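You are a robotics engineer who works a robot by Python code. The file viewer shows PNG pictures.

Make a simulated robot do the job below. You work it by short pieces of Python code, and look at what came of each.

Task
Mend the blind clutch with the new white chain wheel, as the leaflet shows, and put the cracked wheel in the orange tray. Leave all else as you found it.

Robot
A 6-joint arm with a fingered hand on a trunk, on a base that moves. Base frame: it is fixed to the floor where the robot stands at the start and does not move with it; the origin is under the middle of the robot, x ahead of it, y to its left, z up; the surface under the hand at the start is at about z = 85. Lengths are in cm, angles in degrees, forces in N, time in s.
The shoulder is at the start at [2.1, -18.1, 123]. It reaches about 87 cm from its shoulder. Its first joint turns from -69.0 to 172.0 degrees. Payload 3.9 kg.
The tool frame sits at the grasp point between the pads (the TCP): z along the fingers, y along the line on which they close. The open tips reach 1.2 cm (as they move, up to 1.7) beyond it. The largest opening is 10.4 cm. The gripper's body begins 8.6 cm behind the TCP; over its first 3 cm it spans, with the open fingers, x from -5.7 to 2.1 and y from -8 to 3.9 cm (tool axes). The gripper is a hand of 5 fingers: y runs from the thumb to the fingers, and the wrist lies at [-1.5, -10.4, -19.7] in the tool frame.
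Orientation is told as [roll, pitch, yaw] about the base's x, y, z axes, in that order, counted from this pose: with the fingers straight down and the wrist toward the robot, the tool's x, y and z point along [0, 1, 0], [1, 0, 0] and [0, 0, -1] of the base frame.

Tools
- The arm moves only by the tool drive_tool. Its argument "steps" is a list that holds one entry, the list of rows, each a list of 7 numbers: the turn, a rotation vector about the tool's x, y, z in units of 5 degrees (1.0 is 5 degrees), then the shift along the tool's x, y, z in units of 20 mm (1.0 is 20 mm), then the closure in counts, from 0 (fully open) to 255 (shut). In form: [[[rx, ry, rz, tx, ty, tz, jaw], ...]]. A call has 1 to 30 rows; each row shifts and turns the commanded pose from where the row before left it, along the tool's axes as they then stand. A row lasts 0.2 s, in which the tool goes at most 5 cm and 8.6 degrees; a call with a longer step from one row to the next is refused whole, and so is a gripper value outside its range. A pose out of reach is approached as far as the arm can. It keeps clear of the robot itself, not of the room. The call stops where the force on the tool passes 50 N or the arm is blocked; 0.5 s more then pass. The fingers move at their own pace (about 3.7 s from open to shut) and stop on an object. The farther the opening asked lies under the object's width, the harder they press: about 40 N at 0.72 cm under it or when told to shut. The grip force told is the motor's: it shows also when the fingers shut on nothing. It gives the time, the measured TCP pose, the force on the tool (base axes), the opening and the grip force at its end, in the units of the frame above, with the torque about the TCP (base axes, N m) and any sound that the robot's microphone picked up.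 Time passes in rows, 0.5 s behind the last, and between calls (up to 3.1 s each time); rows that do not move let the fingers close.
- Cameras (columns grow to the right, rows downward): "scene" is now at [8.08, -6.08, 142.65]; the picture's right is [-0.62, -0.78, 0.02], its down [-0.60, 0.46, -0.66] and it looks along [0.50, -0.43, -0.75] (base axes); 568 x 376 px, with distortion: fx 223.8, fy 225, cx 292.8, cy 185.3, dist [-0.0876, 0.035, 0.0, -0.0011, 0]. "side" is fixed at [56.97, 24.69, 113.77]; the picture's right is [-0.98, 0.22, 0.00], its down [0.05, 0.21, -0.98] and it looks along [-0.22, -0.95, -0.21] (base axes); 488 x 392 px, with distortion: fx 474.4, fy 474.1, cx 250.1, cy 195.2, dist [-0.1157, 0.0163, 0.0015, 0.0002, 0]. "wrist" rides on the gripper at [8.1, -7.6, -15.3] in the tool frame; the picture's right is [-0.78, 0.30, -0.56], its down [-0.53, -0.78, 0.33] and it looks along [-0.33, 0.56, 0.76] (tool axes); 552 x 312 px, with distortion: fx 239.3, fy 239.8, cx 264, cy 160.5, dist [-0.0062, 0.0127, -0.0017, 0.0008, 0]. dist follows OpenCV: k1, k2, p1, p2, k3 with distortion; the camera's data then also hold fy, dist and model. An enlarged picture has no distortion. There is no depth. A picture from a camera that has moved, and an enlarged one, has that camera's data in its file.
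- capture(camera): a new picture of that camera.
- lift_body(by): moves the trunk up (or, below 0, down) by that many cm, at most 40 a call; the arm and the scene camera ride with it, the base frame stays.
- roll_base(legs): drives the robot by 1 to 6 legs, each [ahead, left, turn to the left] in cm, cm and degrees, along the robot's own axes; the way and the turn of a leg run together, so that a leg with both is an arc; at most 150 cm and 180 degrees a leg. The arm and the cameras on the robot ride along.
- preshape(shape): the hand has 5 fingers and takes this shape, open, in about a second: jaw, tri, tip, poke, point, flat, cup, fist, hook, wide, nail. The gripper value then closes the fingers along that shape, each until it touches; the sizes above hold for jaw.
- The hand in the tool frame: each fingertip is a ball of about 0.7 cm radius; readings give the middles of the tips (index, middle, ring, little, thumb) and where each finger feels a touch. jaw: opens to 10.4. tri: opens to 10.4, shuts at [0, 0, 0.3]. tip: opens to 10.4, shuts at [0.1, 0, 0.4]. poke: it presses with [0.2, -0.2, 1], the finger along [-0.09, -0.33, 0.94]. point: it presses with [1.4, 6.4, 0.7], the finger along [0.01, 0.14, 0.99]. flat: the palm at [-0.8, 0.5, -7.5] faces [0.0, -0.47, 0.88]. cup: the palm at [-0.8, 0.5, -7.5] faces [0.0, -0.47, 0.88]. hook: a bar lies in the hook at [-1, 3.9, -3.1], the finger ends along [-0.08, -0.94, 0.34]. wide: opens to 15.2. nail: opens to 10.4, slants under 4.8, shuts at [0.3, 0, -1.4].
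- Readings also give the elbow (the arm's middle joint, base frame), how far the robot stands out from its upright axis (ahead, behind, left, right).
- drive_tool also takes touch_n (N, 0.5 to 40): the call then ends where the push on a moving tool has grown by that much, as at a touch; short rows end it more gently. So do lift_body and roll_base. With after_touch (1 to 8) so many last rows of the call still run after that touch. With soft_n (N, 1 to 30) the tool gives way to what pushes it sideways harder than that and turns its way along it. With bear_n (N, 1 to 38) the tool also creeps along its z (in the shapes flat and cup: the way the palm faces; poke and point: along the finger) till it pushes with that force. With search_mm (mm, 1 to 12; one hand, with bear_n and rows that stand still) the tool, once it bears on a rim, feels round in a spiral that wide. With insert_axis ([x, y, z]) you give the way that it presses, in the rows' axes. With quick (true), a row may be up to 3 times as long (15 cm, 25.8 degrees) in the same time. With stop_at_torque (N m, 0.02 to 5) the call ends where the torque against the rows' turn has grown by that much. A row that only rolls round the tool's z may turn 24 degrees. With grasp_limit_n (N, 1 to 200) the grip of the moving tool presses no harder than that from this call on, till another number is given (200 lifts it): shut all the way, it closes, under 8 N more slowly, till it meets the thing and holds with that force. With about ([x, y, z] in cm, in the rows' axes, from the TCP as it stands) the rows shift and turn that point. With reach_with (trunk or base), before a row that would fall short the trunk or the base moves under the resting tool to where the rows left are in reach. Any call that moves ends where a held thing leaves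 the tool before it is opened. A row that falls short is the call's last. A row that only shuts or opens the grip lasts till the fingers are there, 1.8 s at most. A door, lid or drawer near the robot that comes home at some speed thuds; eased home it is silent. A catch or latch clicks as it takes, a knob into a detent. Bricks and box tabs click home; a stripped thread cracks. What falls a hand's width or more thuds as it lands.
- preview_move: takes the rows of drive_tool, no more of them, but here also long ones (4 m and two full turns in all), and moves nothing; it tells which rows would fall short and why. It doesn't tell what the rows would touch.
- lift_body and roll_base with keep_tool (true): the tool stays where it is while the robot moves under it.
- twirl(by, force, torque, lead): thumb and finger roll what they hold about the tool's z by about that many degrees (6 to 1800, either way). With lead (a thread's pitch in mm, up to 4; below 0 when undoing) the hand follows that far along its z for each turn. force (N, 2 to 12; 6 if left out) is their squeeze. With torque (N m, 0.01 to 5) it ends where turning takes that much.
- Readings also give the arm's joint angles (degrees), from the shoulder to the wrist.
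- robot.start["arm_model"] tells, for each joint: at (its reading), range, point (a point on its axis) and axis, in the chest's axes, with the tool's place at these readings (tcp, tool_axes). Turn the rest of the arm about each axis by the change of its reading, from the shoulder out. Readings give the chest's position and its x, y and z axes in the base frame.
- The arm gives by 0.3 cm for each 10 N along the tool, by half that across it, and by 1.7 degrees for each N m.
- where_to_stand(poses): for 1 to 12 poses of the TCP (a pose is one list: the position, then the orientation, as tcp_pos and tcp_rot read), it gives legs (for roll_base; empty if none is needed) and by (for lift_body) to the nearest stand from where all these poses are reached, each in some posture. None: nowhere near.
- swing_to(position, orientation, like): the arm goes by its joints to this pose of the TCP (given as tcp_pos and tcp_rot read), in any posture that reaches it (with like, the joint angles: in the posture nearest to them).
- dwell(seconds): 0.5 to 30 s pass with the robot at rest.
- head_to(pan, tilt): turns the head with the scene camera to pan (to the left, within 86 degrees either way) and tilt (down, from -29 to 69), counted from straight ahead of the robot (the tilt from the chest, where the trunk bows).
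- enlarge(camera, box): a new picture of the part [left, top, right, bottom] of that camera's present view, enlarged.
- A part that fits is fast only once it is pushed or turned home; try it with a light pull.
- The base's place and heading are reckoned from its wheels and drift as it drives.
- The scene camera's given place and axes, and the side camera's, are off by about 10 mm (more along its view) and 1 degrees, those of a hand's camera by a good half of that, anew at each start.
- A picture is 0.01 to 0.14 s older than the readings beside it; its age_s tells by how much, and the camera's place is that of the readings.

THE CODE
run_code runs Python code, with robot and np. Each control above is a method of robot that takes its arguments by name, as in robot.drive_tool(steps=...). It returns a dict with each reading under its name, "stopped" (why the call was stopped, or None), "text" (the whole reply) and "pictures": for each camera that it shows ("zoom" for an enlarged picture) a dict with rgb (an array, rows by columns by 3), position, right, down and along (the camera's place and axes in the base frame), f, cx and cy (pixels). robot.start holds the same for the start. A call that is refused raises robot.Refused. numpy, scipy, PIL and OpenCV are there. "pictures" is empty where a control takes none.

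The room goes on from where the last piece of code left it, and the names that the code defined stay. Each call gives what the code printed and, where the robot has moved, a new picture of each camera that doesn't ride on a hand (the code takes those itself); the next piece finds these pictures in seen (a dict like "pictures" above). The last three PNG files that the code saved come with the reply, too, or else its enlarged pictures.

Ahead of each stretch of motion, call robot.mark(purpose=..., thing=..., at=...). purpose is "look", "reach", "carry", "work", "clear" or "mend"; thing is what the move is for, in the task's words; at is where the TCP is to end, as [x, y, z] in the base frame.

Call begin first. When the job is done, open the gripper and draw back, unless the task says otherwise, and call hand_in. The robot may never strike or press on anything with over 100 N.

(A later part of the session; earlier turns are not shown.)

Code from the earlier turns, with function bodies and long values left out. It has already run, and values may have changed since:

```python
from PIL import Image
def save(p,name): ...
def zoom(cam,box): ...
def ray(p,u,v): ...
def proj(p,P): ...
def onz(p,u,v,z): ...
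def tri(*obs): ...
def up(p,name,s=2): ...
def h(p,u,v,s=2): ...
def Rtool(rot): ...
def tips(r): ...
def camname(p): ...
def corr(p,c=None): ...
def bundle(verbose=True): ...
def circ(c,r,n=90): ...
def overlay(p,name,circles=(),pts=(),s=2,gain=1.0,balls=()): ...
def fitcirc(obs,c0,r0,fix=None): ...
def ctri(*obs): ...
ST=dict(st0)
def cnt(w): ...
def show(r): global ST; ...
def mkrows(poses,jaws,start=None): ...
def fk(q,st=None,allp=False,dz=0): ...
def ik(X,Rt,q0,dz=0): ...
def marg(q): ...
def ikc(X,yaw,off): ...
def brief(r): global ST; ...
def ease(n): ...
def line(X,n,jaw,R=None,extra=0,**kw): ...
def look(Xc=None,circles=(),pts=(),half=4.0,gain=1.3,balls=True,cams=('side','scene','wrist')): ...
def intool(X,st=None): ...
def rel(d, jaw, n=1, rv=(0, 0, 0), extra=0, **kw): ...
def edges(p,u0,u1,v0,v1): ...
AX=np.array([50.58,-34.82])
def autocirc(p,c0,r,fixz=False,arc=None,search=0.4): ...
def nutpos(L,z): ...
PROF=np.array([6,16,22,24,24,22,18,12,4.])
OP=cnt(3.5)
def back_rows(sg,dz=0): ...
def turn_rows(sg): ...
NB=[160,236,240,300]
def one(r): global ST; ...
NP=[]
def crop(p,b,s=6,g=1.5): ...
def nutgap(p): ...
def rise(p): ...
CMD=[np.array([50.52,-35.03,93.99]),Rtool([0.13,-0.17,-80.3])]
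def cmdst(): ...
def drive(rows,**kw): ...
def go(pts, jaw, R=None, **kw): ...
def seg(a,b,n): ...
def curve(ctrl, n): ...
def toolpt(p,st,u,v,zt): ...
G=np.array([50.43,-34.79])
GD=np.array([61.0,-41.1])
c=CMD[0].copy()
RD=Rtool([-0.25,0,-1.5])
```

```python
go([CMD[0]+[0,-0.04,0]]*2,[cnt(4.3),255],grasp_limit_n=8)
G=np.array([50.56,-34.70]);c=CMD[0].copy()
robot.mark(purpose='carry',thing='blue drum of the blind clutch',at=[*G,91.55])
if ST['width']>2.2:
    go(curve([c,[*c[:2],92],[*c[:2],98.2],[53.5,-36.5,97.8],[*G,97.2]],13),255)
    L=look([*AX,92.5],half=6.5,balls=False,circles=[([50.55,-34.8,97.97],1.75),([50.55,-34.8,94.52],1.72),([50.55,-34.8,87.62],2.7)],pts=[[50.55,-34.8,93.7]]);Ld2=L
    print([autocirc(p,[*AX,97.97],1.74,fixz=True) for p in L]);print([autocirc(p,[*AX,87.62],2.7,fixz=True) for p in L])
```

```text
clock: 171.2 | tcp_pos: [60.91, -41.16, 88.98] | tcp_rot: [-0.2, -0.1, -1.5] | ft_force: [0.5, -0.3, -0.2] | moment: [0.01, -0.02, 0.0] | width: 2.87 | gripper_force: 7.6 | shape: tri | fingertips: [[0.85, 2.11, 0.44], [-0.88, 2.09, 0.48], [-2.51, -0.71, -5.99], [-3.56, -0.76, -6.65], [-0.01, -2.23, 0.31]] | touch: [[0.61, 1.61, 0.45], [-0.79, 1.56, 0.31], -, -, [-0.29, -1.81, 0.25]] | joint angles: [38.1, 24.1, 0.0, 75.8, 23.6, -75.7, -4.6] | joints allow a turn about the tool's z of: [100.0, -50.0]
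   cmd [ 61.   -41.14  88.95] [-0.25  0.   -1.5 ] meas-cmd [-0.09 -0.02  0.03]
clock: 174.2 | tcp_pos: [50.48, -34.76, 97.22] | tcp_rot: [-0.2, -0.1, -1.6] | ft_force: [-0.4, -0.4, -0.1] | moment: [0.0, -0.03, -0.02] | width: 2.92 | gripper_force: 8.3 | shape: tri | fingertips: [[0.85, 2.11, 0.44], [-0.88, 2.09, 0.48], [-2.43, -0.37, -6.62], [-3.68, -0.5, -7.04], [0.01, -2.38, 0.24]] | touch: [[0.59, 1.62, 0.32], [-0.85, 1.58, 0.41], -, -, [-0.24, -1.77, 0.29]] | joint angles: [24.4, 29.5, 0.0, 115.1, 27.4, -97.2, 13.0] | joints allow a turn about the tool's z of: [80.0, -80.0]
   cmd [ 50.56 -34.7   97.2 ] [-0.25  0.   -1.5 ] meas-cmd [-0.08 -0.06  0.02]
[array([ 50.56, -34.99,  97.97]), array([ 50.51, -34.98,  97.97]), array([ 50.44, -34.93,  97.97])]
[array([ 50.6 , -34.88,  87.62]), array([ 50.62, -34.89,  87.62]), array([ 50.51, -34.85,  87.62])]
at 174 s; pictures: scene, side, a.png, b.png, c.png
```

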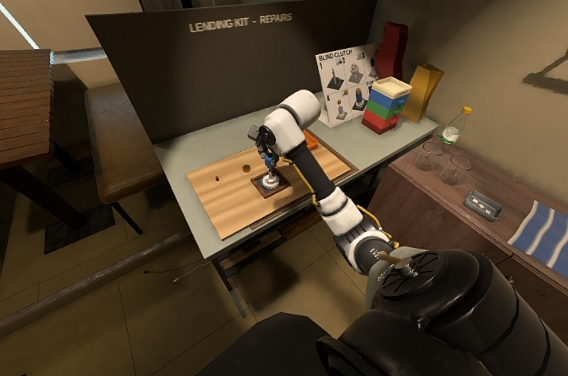

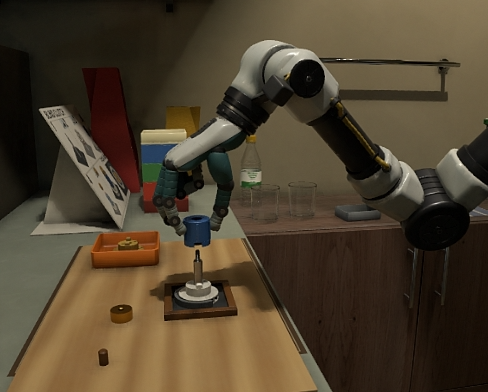

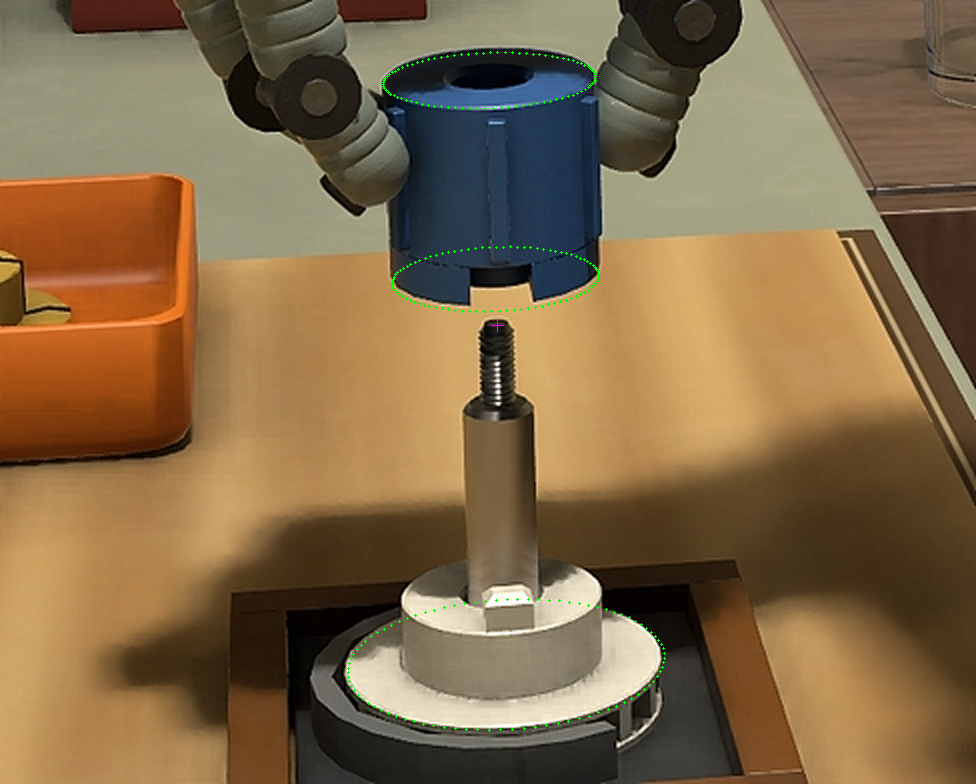

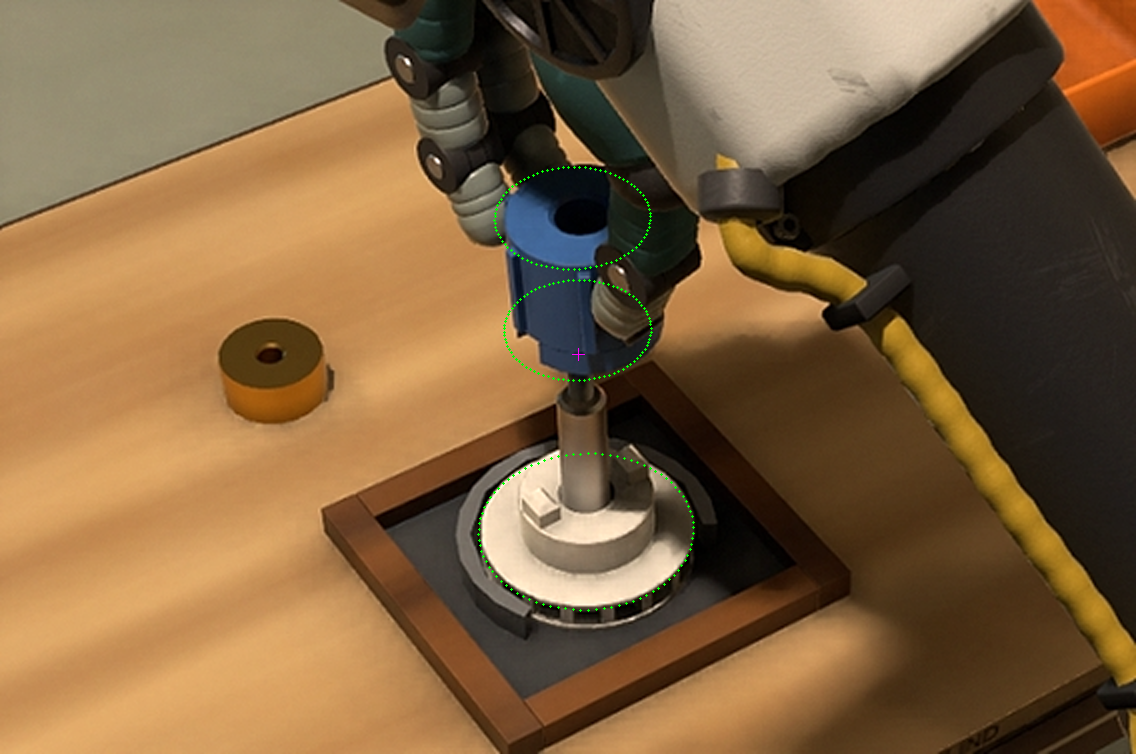

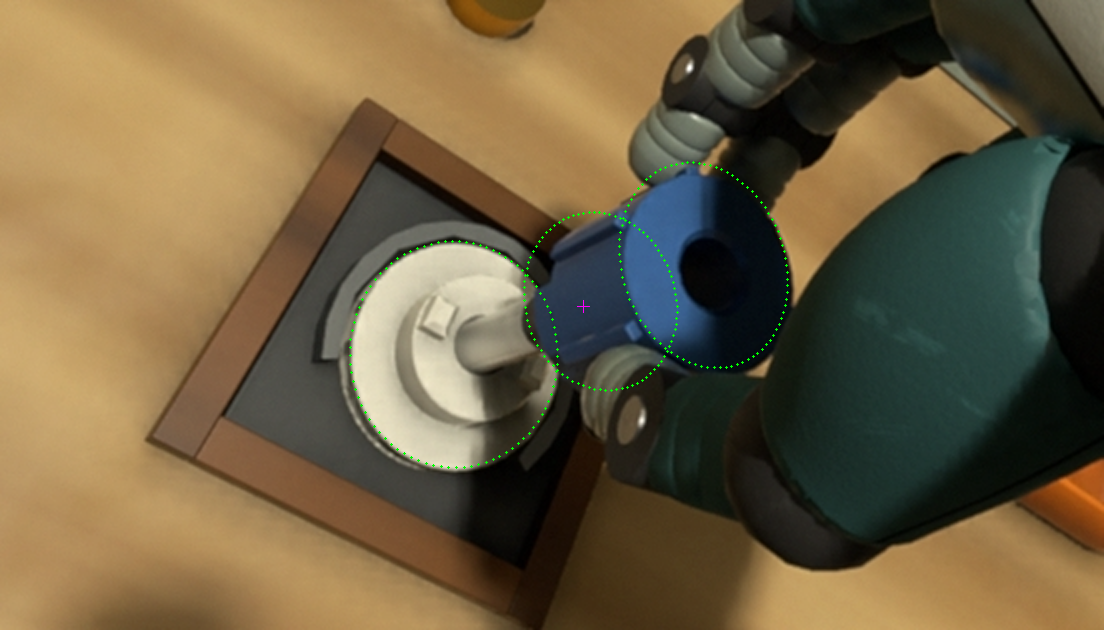

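```python
G=np.array([50.61,-34.58])
go([[*G,97.0]]+seg([*G,97.0],[*G,92.3],11)+seg([*G,92.3],[*G,91.38],6),255,R=Rtool([-0.2,0,-1.0]),touch_n=3.5)
L=look([*AX,90.5],half=4.5,balls=False,circles=[([50.55,-34.82,92.27],1.75),([50.55,-34.82,88.85],1.72)])
```

```text
clock: 178.7 | tcp_pos: [50.56, -34.48, 91.6] | tcp_rot: [-0.1, 0.1, -1.0] | ft_force: [0.4, 2.7, 0.7] | moment: [0.01, 0.01, 0.03] | width: 2.85 | gripper_force: 7.9 | shape: tri | fingertips: [[1.01, 2.06, 0.36], [-0.88, 2.09, 0.48], [-2.43, -0.37, -6.62], [-3.68, -0.5, -7.04], [-0.01, -2.26, 0.31]] | touch: [[0.64, 1.63, 0.35], [-1.01, 1.65, 0.37], -, -, [-0.19, -1.76, 0.29]] | joint angles: [18.6, 27.3, 0.0, 111.5, 24.6, -88.8, 10.4] | joints allow a turn about the tool's z of: [100.0, -80.0] | stopped in row 18: the force on the tool changed by as much as was asked; the commanded pose now lies on the row's line, as far along as the tool got
   cmd [ 50.61 -34.58  91.38] [-0.2  0.  -1. ] meas-cmd [-0.05  0.1   0.22]
at 179 s; pictures: scene, side, a.png, b.png, c.png
```

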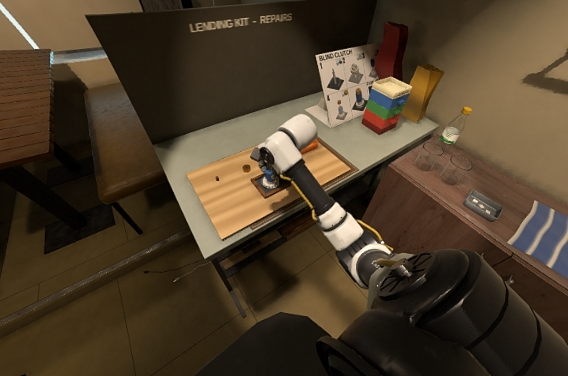

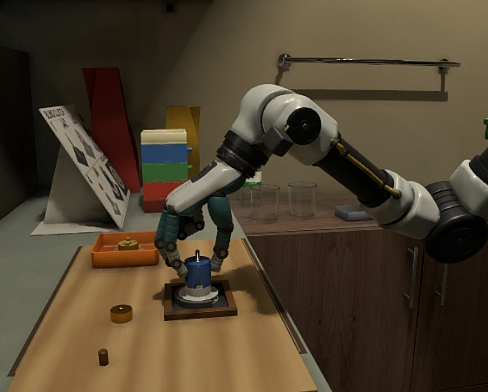

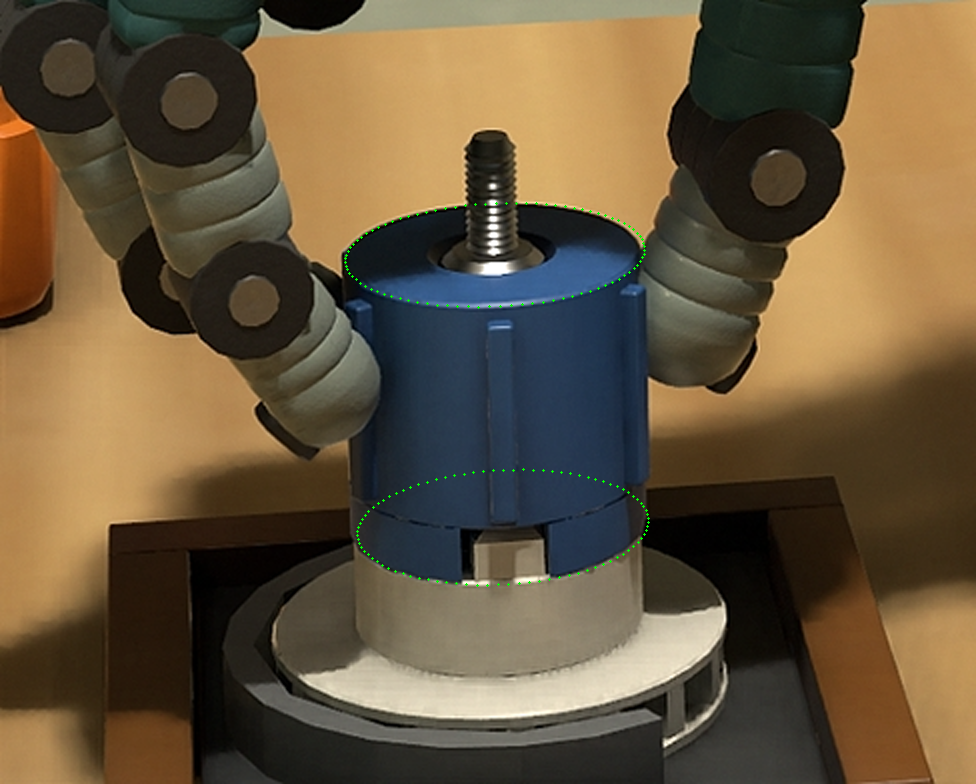

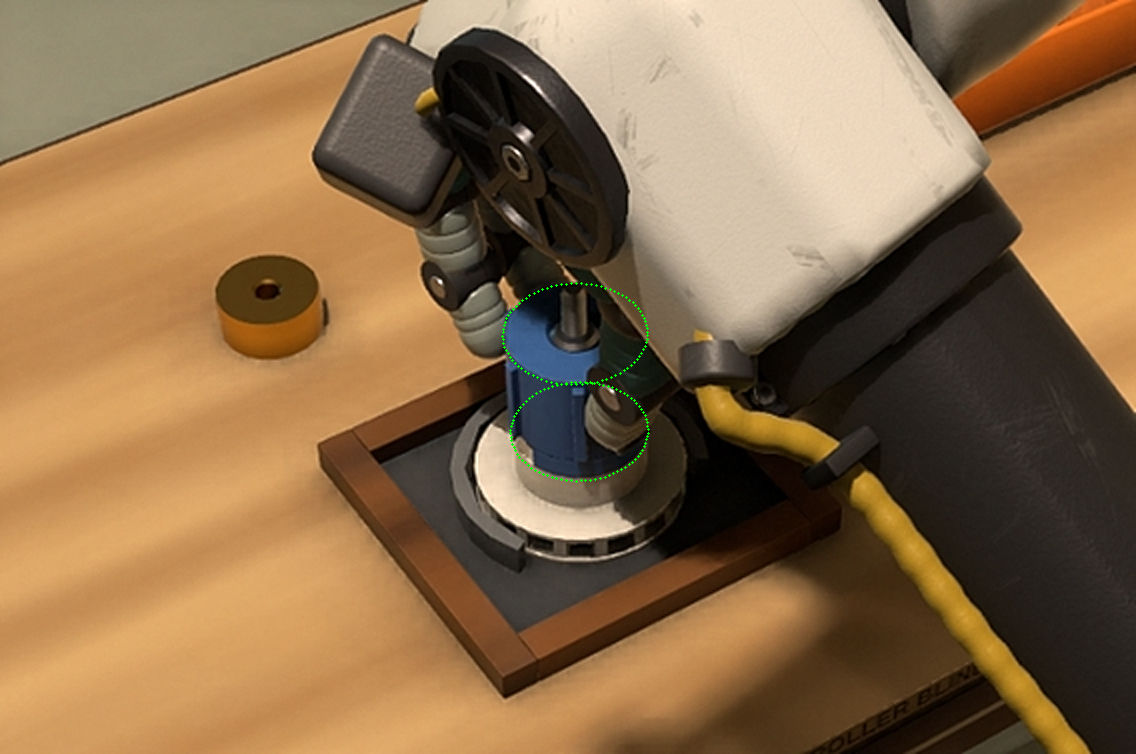

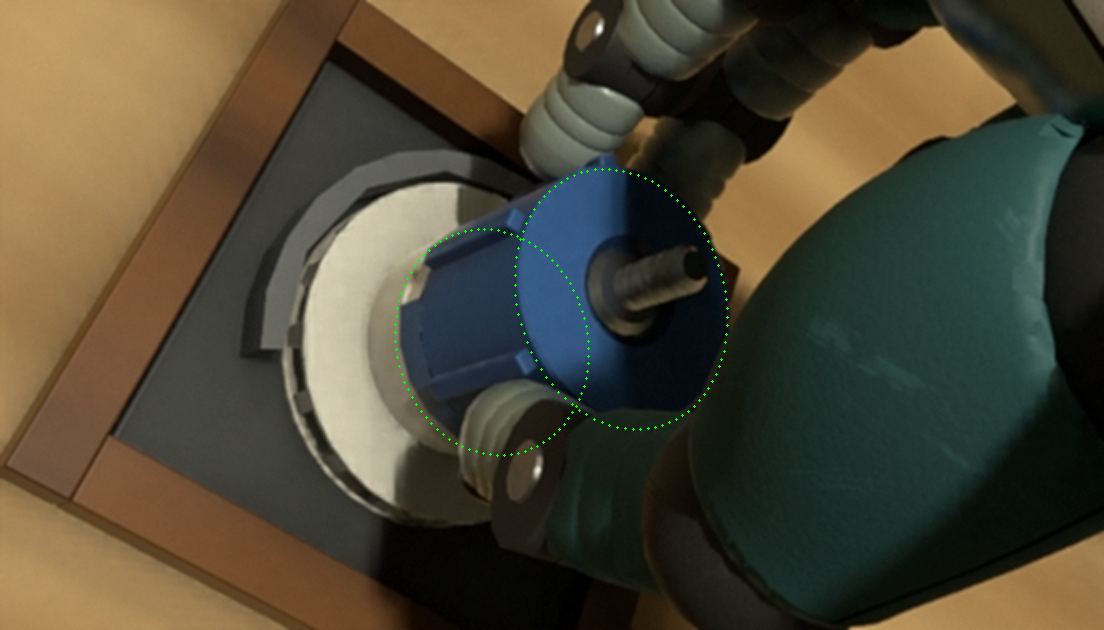

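```python
CMD[0][2]=91.52
robot.mark(purpose='clear',thing='blue drum of the blind clutch',at=[*G,91.55])
go([CMD[0]],cnt(4.9))
GP=np.array([60.92,-31.8]);c=CMD[0].copy();RN=Rtool([-0.1,0,-3.5])
robot.mark(purpose='reach',thing='brass nut of the blind clutch',at=[*GP,87.55])
go(curve([c,[*G,94.5],[*G,97.8],[*GP,97.0],[*GP,91],[*GP,88.0]],15)+[[*GP,87.75],[*GP,87.6]],[cnt(4.9)]*8+[cnt(4.0)]*9,R=RN)
L=look([*GP,87.5],half=3.5,balls=False,circles=[([60.83,-31.83,87.6],1.39)],cams=('side','wrist'))
```

```text
clock: 180.2 | tcp_pos: [50.62, -34.64, 91.57] | tcp_rot: [-0.1, 0.1, -1.0] | ft_force: [0.6, -0.7, 0.6] | mean force: [0.21, 0.69, 0.15] | moment: [-0.02, -0.03, 0.01] | width: 4.96 | gripper_force: 0.0 | shape: tri | fingertips: [[0.82, 3.18, 0.38], [-0.91, 3.18, 0.36], [-2.56, -0.59, -5.72], [-3.77, -0.74, -6.39], [-0.02, -3.31, 0.33]] | joint angles: [18.7, 27.2, 0.0, 111.4, 24.5, -88.8, 10.2] | joints allow a turn about the tool's z of: [100.0, -80.0]
   cmd [ 50.61 -34.58  91.52] [-0.2  0.  -1. ] meas-cmd [ 0.01 -0.06  0.05]
clock: 184.0 | tcp_pos: [60.9, -31.88, 87.61] | tcp_rot: [-0.1, 0.1, -3.5] | ft_force: [-0.1, 0.4, 0.0] | moment: [0.0, 0.0, -0.01] | width: 4.03 | gripper_force: 0.1 | shape: tri | fingertips: [[0.77, 2.75, 0.36], [-0.79, 2.79, 0.4], [-2.51, -0.7, -5.47], [-3.76, -0.94, -6.24], [-0.05, -2.67, 0.28]] | joint angles: [34.6, 11.8, 0.0, 82.9, 9.6, -78.2, 1.6] | joints allow a turn about the tool's z of: [110.0, -80.0]
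   cmd [ 60.92 -31.8   87.6 ] [-0.1  0.  -3.5] meas-cmd [-0.02 -0.08  0.01]
at 184 s; pictures: scene, side, a.png, b.png
```

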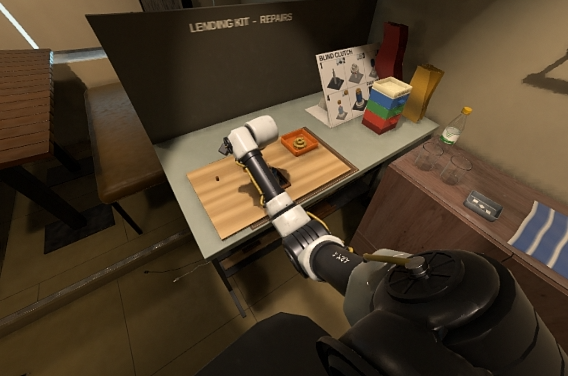

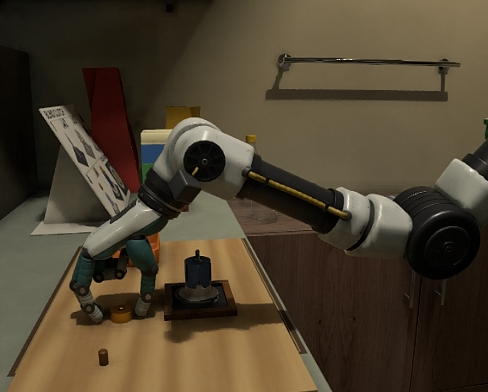

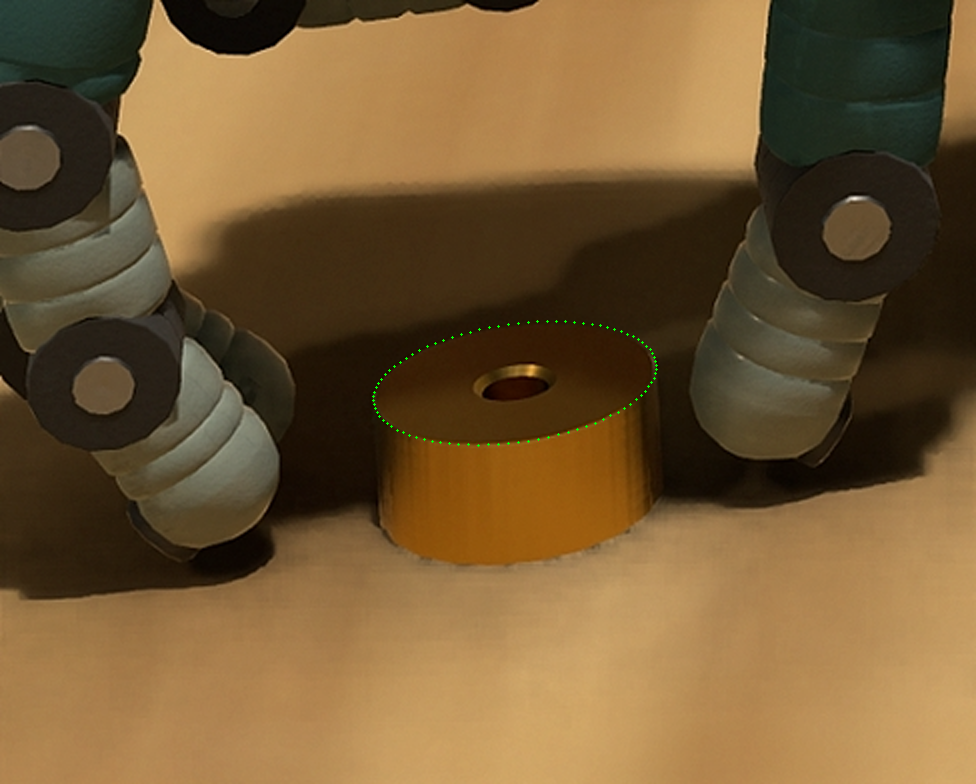

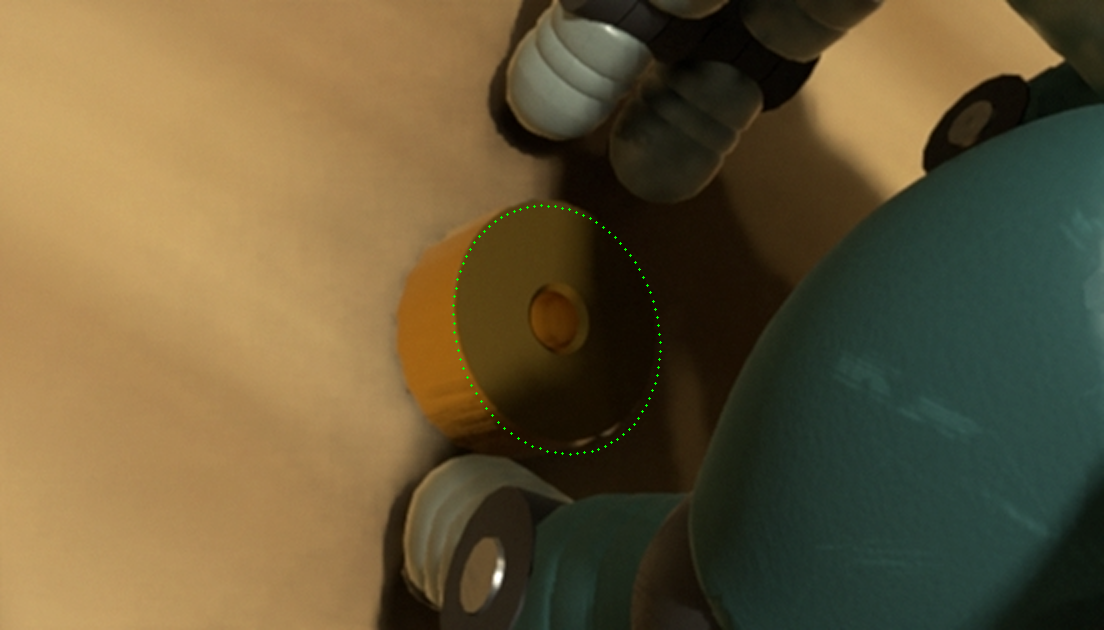

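```python
go([[60.88,-31.8,87.5]]*2,[cnt(3.5),255],grasp_limit_n=8)
G=np.array([50.6,-34.76]);c=CMD[0].copy()
robot.mark(purpose='carry',thing='brass nut of the blind clutch',at=[*G,94.0])
if ST['width']>1.5:
    go(curve([c,[*c[:2],90.5],[*c[:2],96.8],[53.5,-34,96.3],[*G,95.5]],13),255)
    L=look([*AX,93.5],half=4,balls=False,circles=[([*AX,95.6],1.39),([*AX,94.3],1.39),([*AX,92.27],1.75)],pts=[[*AX,93.72]]);Ln3=L
    print([autocirc(p,[*AX,95.6],1.38,fixz=True) for p in L]);print([autocirc(p,[*AX,92.27],1.74,fixz=True) for p in L]);print([autocirc(p,[*AX,87.62],2.7,fixz=True) for p in L[1:]])
```

```text
clock: 185.9 | tcp_pos: [60.85, -31.85, 87.61] | tcp_rot: [-0.1, 0.1, -3.5] | ft_force: [0.1, -0.2, -0.1] | moment: [-0.01, -0.01, -0.01] | width: 1.89 | gripper_force: 8.4 | shape: tri | fingertips: [[0.88, 1.67, 0.41], [-0.95, 1.71, 0.41], [-2.49, -0.72, -6.03], [-3.62, -0.75, -6.67], [-0.05, -1.74, 0.31]] | touch: [[0.76, 1.19, 0.49], [-0.6, 1.3, 0.43], -, -, [-0.04, -1.26, 0.32]] | joint angles: [34.4, 11.8, 0.0, 83.1, 9.6, -78.3, 1.6] | joints allow a turn about the tool's z of: [110.0, -80.0]
   cmd [ 60.88 -31.8   87.5 ] [-0.1  0.  -3.5] meas-cmd [-0.03 -0.05  0.11]
clock: 189.1 | tcp_pos: [50.58, -34.75, 95.44] | tcp_rot: [-0.1, 0.1, -3.5] | ft_force: [0.5, -0.5, -0.5] | moment: [-0.03, -0.01, -0.02] | width: 1.92 | gripper_force: 8.2 | shape: tri | fingertips: [[0.88, 1.67, 0.41], [-0.95, 1.71, 0.41], [-2.43, -0.57, -6.46], [-3.76, -0.51, -6.95], [-0.05, -1.74, 0.31]] | touch: [[0.66, 1.17, 0.41], [-0.68, 1.28, 0.44], -, -, [0.02, -1.3, 0.24]] | joint angles: [22.8, 28.1, 0.0, 113.9, 24.7, -95.2, 13.4] | joints allow a turn about the tool's z of: [80.0, -80.0]
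   cmd [ 50.6  -34.76  95.5 ] [-0.1  0.  -3.5] meas-cmd [-0.02  0.01 -0.06]
[array([ 50.81, -34.76,  95.6 ]), array([ 50.77, -34.79,  95.6 ]), array([ 50.7 , -34.66,  95.6 ])]
[array([ 50.6 , -34.78,  92.27]), array([ 50.58, -34.84,  92.27]), array([ 50.47, -34.82,  92.27])]
[array([ 50.61, -34.88,  87.62]), array([ 50.51, -34.85,  87.62])]
at 189 s; pictures: scene, side, a.png, b.png, c.png
```

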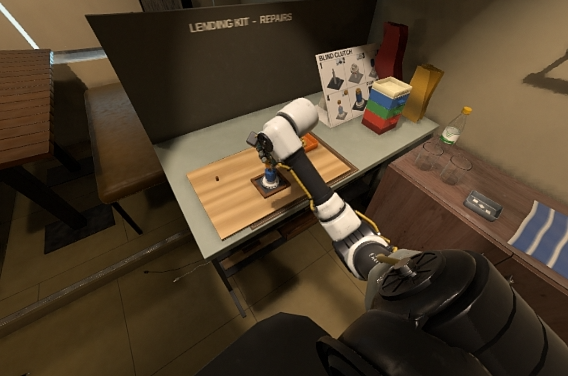

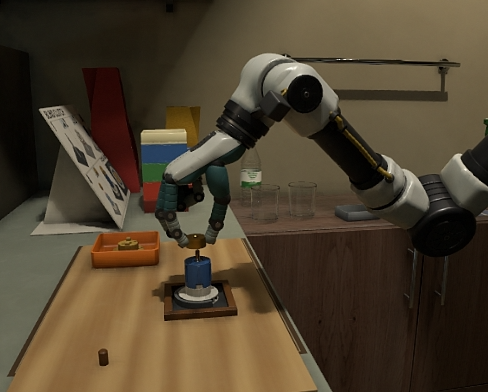

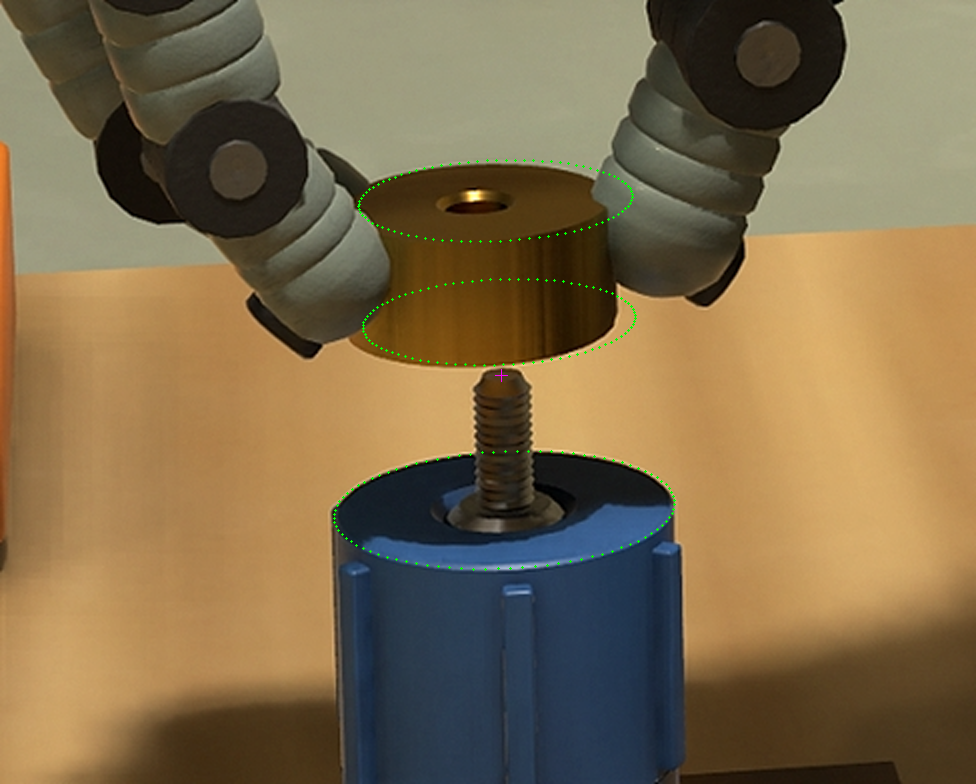

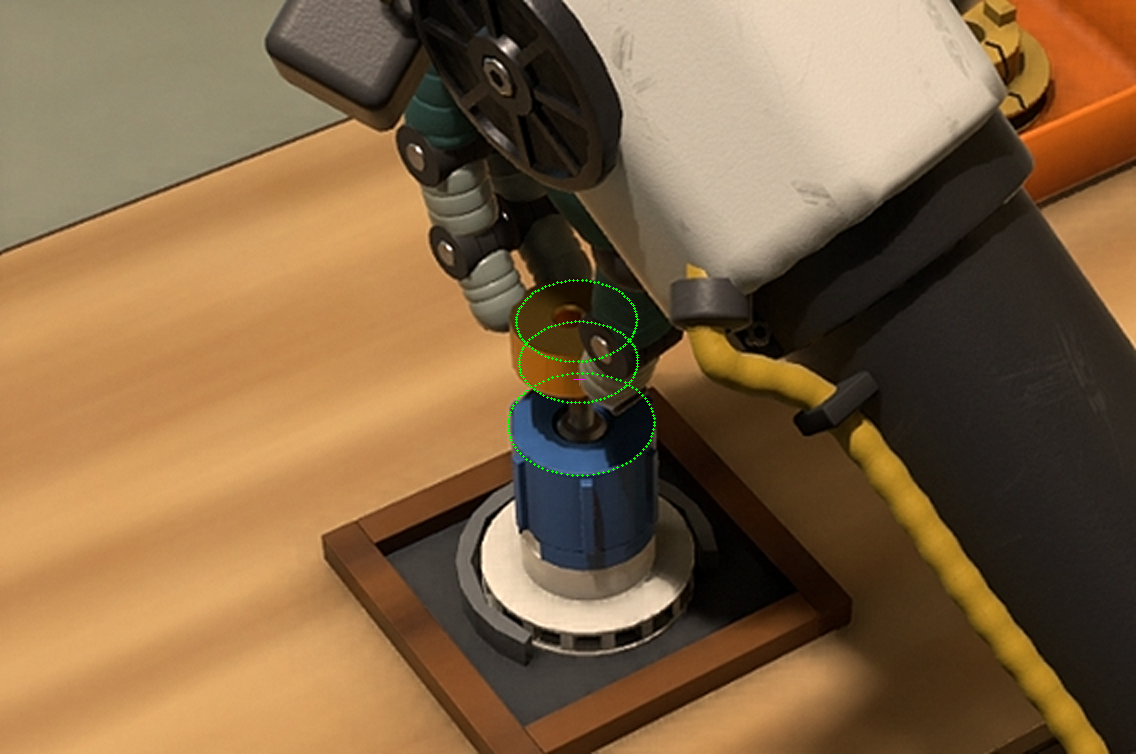

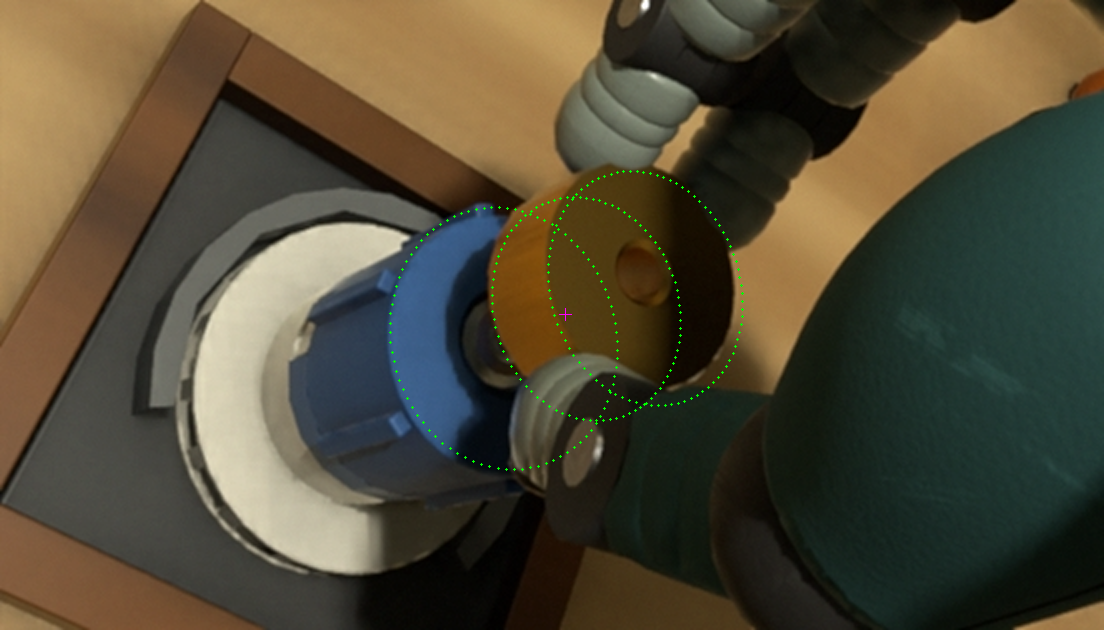

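```python
G=np.array([50.39,-34.83])
go([[*G,95.4],[*G,95.25]]+seg([*G,95.25],[*G,93.9],8),255,touch_n=3)
L=look([*AX,93],half=4,balls=False,circles=[([*AX,94.09],1.39),([*AX,92.27],1.75)])
print(rise(zoom('side',NB)));nutpos(L,94.09)
```

```text
clock: 191.5 | tcp_pos: [50.42, -34.94, 94.03] | tcp_rot: [-0.1, 0.0, -3.5] | ft_force: [1.5, 1.6, 1.0] | moment: [0.0, 0.01, -0.03] | width: 2.0 | gripper_force: 7.5 | shape: tri | fingertips: [[0.78, 1.69, 0.33], [-0.89, 1.72, 0.26], [-2.56, -0.35, -6.51], [-3.76, -0.51, -6.95], [0.14, -1.96, 0.31]] | touch: [[0.66, 1.34, 0.44], [-0.61, 1.3, 0.26], -, -, [0.01, -1.33, 0.3]] | joint angles: [20.6, 28.2, 0.0, 113.5, 24.3, -92.6, 13.3] | joints allow a turn about the tool's z of: [90.0, -80.0]
   cmd [ 50.39 -34.83  93.9 ] [-0.1  0.  -3.5] meas-cmd [ 0.03 -0.11  0.13]
(np.float64(0.379), -1.1, -1)
side [ 50.6  -34.76  94.09] scene [ 50.5  -34.86  94.09] wrist [ 50.57 -34.67  94.09] [ 0.28  0.13 -0.06]
at 191 s; pictures: scene, side, a.png, b.png, c.png
```

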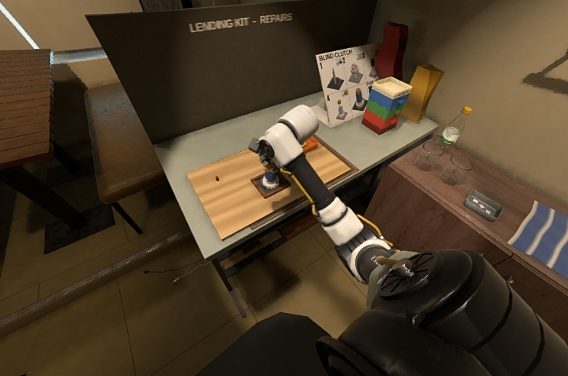

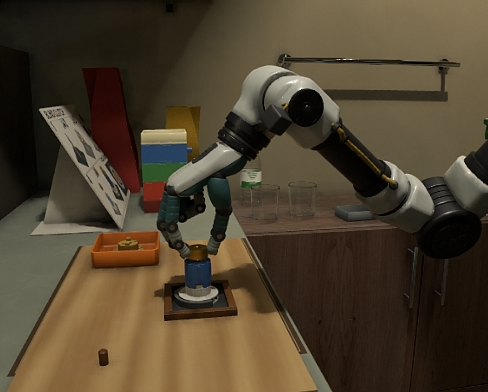

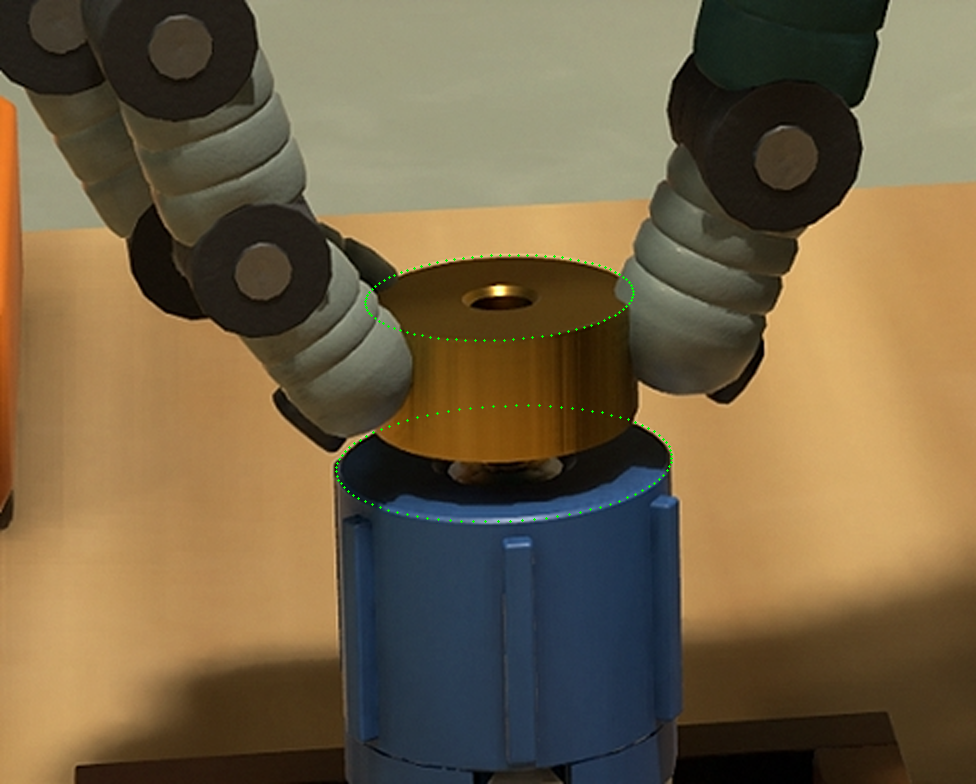

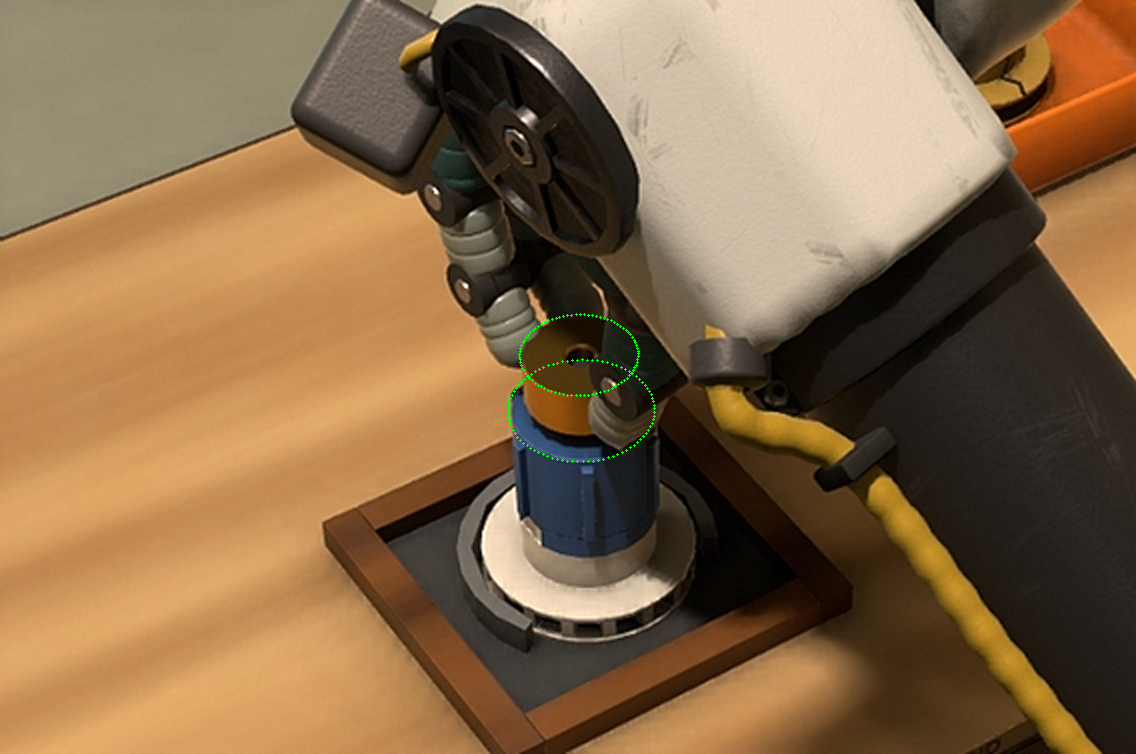

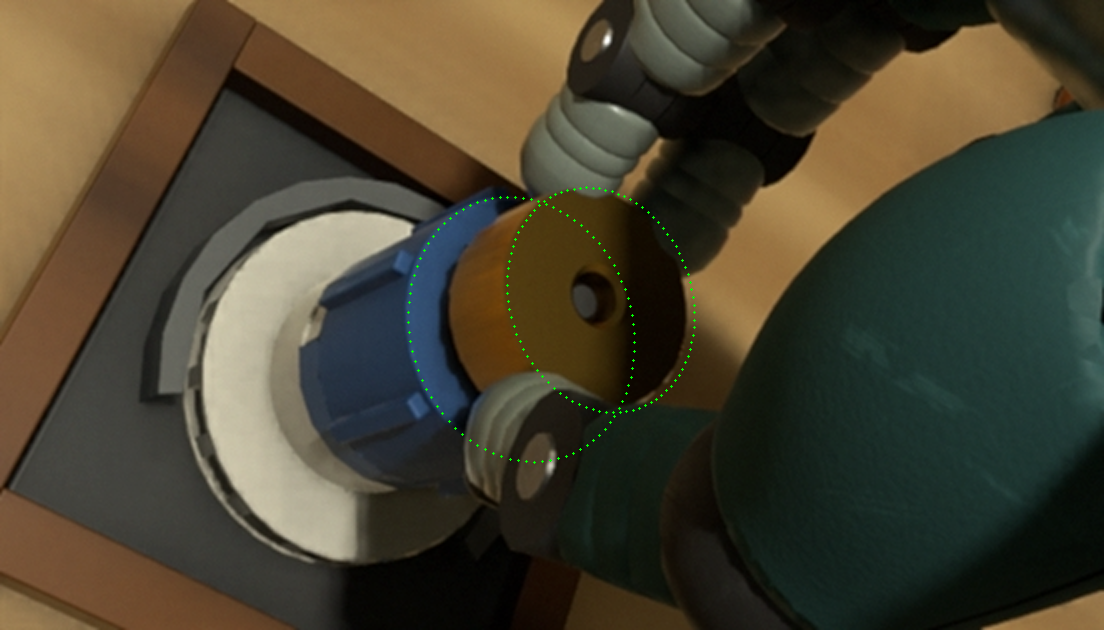

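```python
def drive1(rows,**kw):
    import io,contextlib
    with contextlib.redirect_stdout(io.StringIO()): r=drive(rows,**kw)
    one(r);return r
robot.mark(purpose='work',thing='brass nut of the blind clutch',at=[50.57,-34.82,93.6])
rows=[[0,0,a/5,0,0,dz/2,255] for a,dz in ((4,0.02),(8,0.02),(14,0),(18,0),(16,0),(12,0),(4.5,0))]+[[0,0,0,0,0,0,OP]]
drive1(rows,about=[0.05,0.15,0],stop_at_torque=0.25)
TS=[];TP=[]
def meas(): TP.append(zoom('side',NB));TS.append(rise(TP[-1]));print('   ',TS[-1],CMD[0])
meas()
AB=[0,0,0]
def tighten_stroke(dz=0.041,**kw):
    d=CMD[1].T@np.array([50.57-CMD[0][0],-34.83-CMD[0][1],0])
    rows=[[0,0,-a/5,*( (d[0]/2,d[1]/2,-0.04/2) if i==0 else (0,0,0)),OP] for i,a in enumerate(PROF)]
    rows+=[[0,0,0,0,0,0,255]]+[[0,0,a/5,0,0,(0.04+dz)/2 if i==0 else 0,255] for i,a in enumerate(PROF)]+[[0,0,0,0,0,0,OP]]
    return drive1(rows,grasp_limit_n=8,**kw)
if not ST['stopped']:
    tighten_stroke(dz=0.0,stop_at_torque=0.25);meas()
Image.fromarray(np.hstack([crop(p,[130,0,330,340],s=2,g=1.7) for p in [NP[-1]]+TP[-2:]])).save('a.png')
```

```text
194.1 [50.37, -34.71, 93.83] [-0.1, 0.3, -80.1] F [-0.6, 0.2, 0.3] M [-0.01, 0.0, -0.01] w 3.52 0.1 None []
    (np.float64(0.375), -0.2, 1) [ 50.47 -34.65  93.86]
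200.7 [50.57, -34.91, 93.98] [0.2, 0.2, -79.9] F [-0.8, 0.0, 0.2] M [-0.02, 0.01, -0.01] w 3.62 0.1 None []
    (np.float64(0.321), 0.3, -3) [ 50.57 -34.83  93.86]
at 201 s; pictures: scene, side, a.png
```

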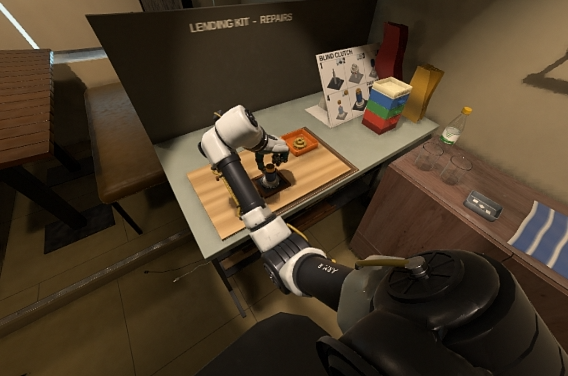

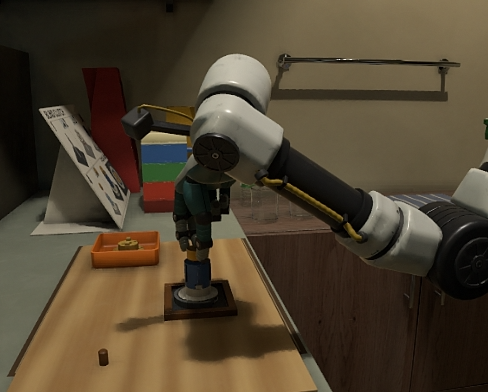

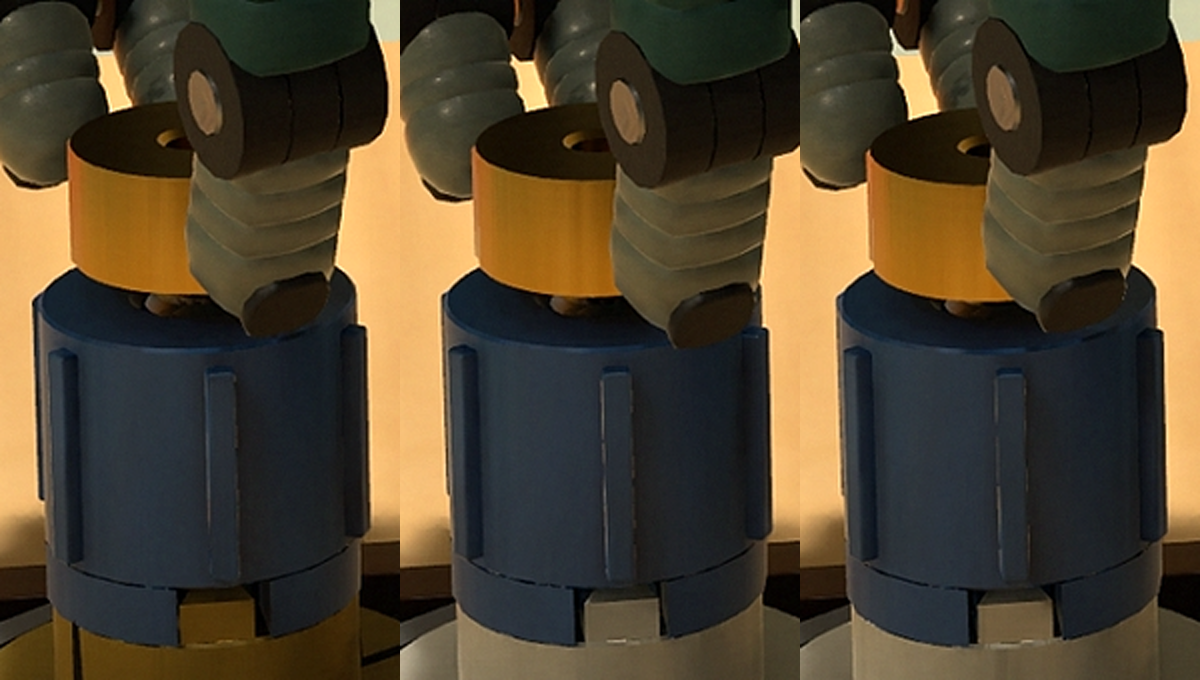

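```python
for k in range(8):
    tighten_stroke(dz=0.045,stop_at_torque=0.25);meas()
    if ST['stopped'] or TS[-2][0]-TS[-1][0]<0.02 or TS[-1][0]<0.055 or abs(TS[-1][1])>4 or abs(TS[-1][2])>10: break
Image.fromarray(np.hstack([crop(p,[130,0,330,340],s=2,g=1.7) for p in [NP[0]]+TP[-2:]])).save('a.png')
```

```text
207.3 [50.55, -34.86, 93.97] [-0.2, 0.1, -80.0] F [0.1, -0.6, 0.6] M [-0.04, 0.01, 0.0] w 3.26 0.1 None []
    (np.float64(0.289), -0.1, -4) [ 50.57 -34.83  93.81]
213.5 [50.56, -34.71, 93.83] [-0.2, 0.0, -80.0] F [0.1, -1.6, 0.0] M [-0.05, -0.01, 0.02] w 3.31 0.1 None []
    (np.float64(0.249), -0.0, -3) [ 50.57 -34.83  93.77]
219.9 [50.55, -34.73, 93.88] [0.0, 0.0, -79.8] F [-0.1, 0.3, 0.2] M [0.01, -0.01, 0.01] w 3.7 0.1 None []
    (np.float64(0.213), -0.1, -4) [ 50.57 -34.83  93.72]
226.6 [50.58, -34.92, 93.75] [-0.1, -0.1, -79.9] F [0.5, 0.5, 0.6] M [0.02, -0.02, 0.01] w 3.49 0.2 None []
    (np.float64(0.168), -0.2, -4) [ 50.57 -34.83  93.68]
233.0 [50.58, -34.9, 93.73] [-0.2, 0.0, -79.9] F [-0.4, -0.5, -0.4] M [0.0, 0.03, 0.03] w 3.37 0.0 None []
    (np.float64(0.126), -0.1, -4) [ 50.57 -34.83  93.63]
239.3 [50.69, -34.81, 93.61] [0.1, 0.0, -80.0] F [0.1, 0.4, 0.1] M [-0.01, 0.0, 0.01] w 3.47 0.0 None []
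    (np.float64(0.083), -0.2, -4) [ 50.57 -34.83  93.59]
245.8 [50.55, -34.78, 93.76] [0.1, -0.2, -79.9] F [-0.1, 0.9, 0.6] M [-0.01, -0.02, -0.02] w 3.48 0.1 None []
    (np.float64(0.051), -0.1, -4) [ 50.57 -34.83  93.54]
at 246 s; pictures: scene, side, a.png
```

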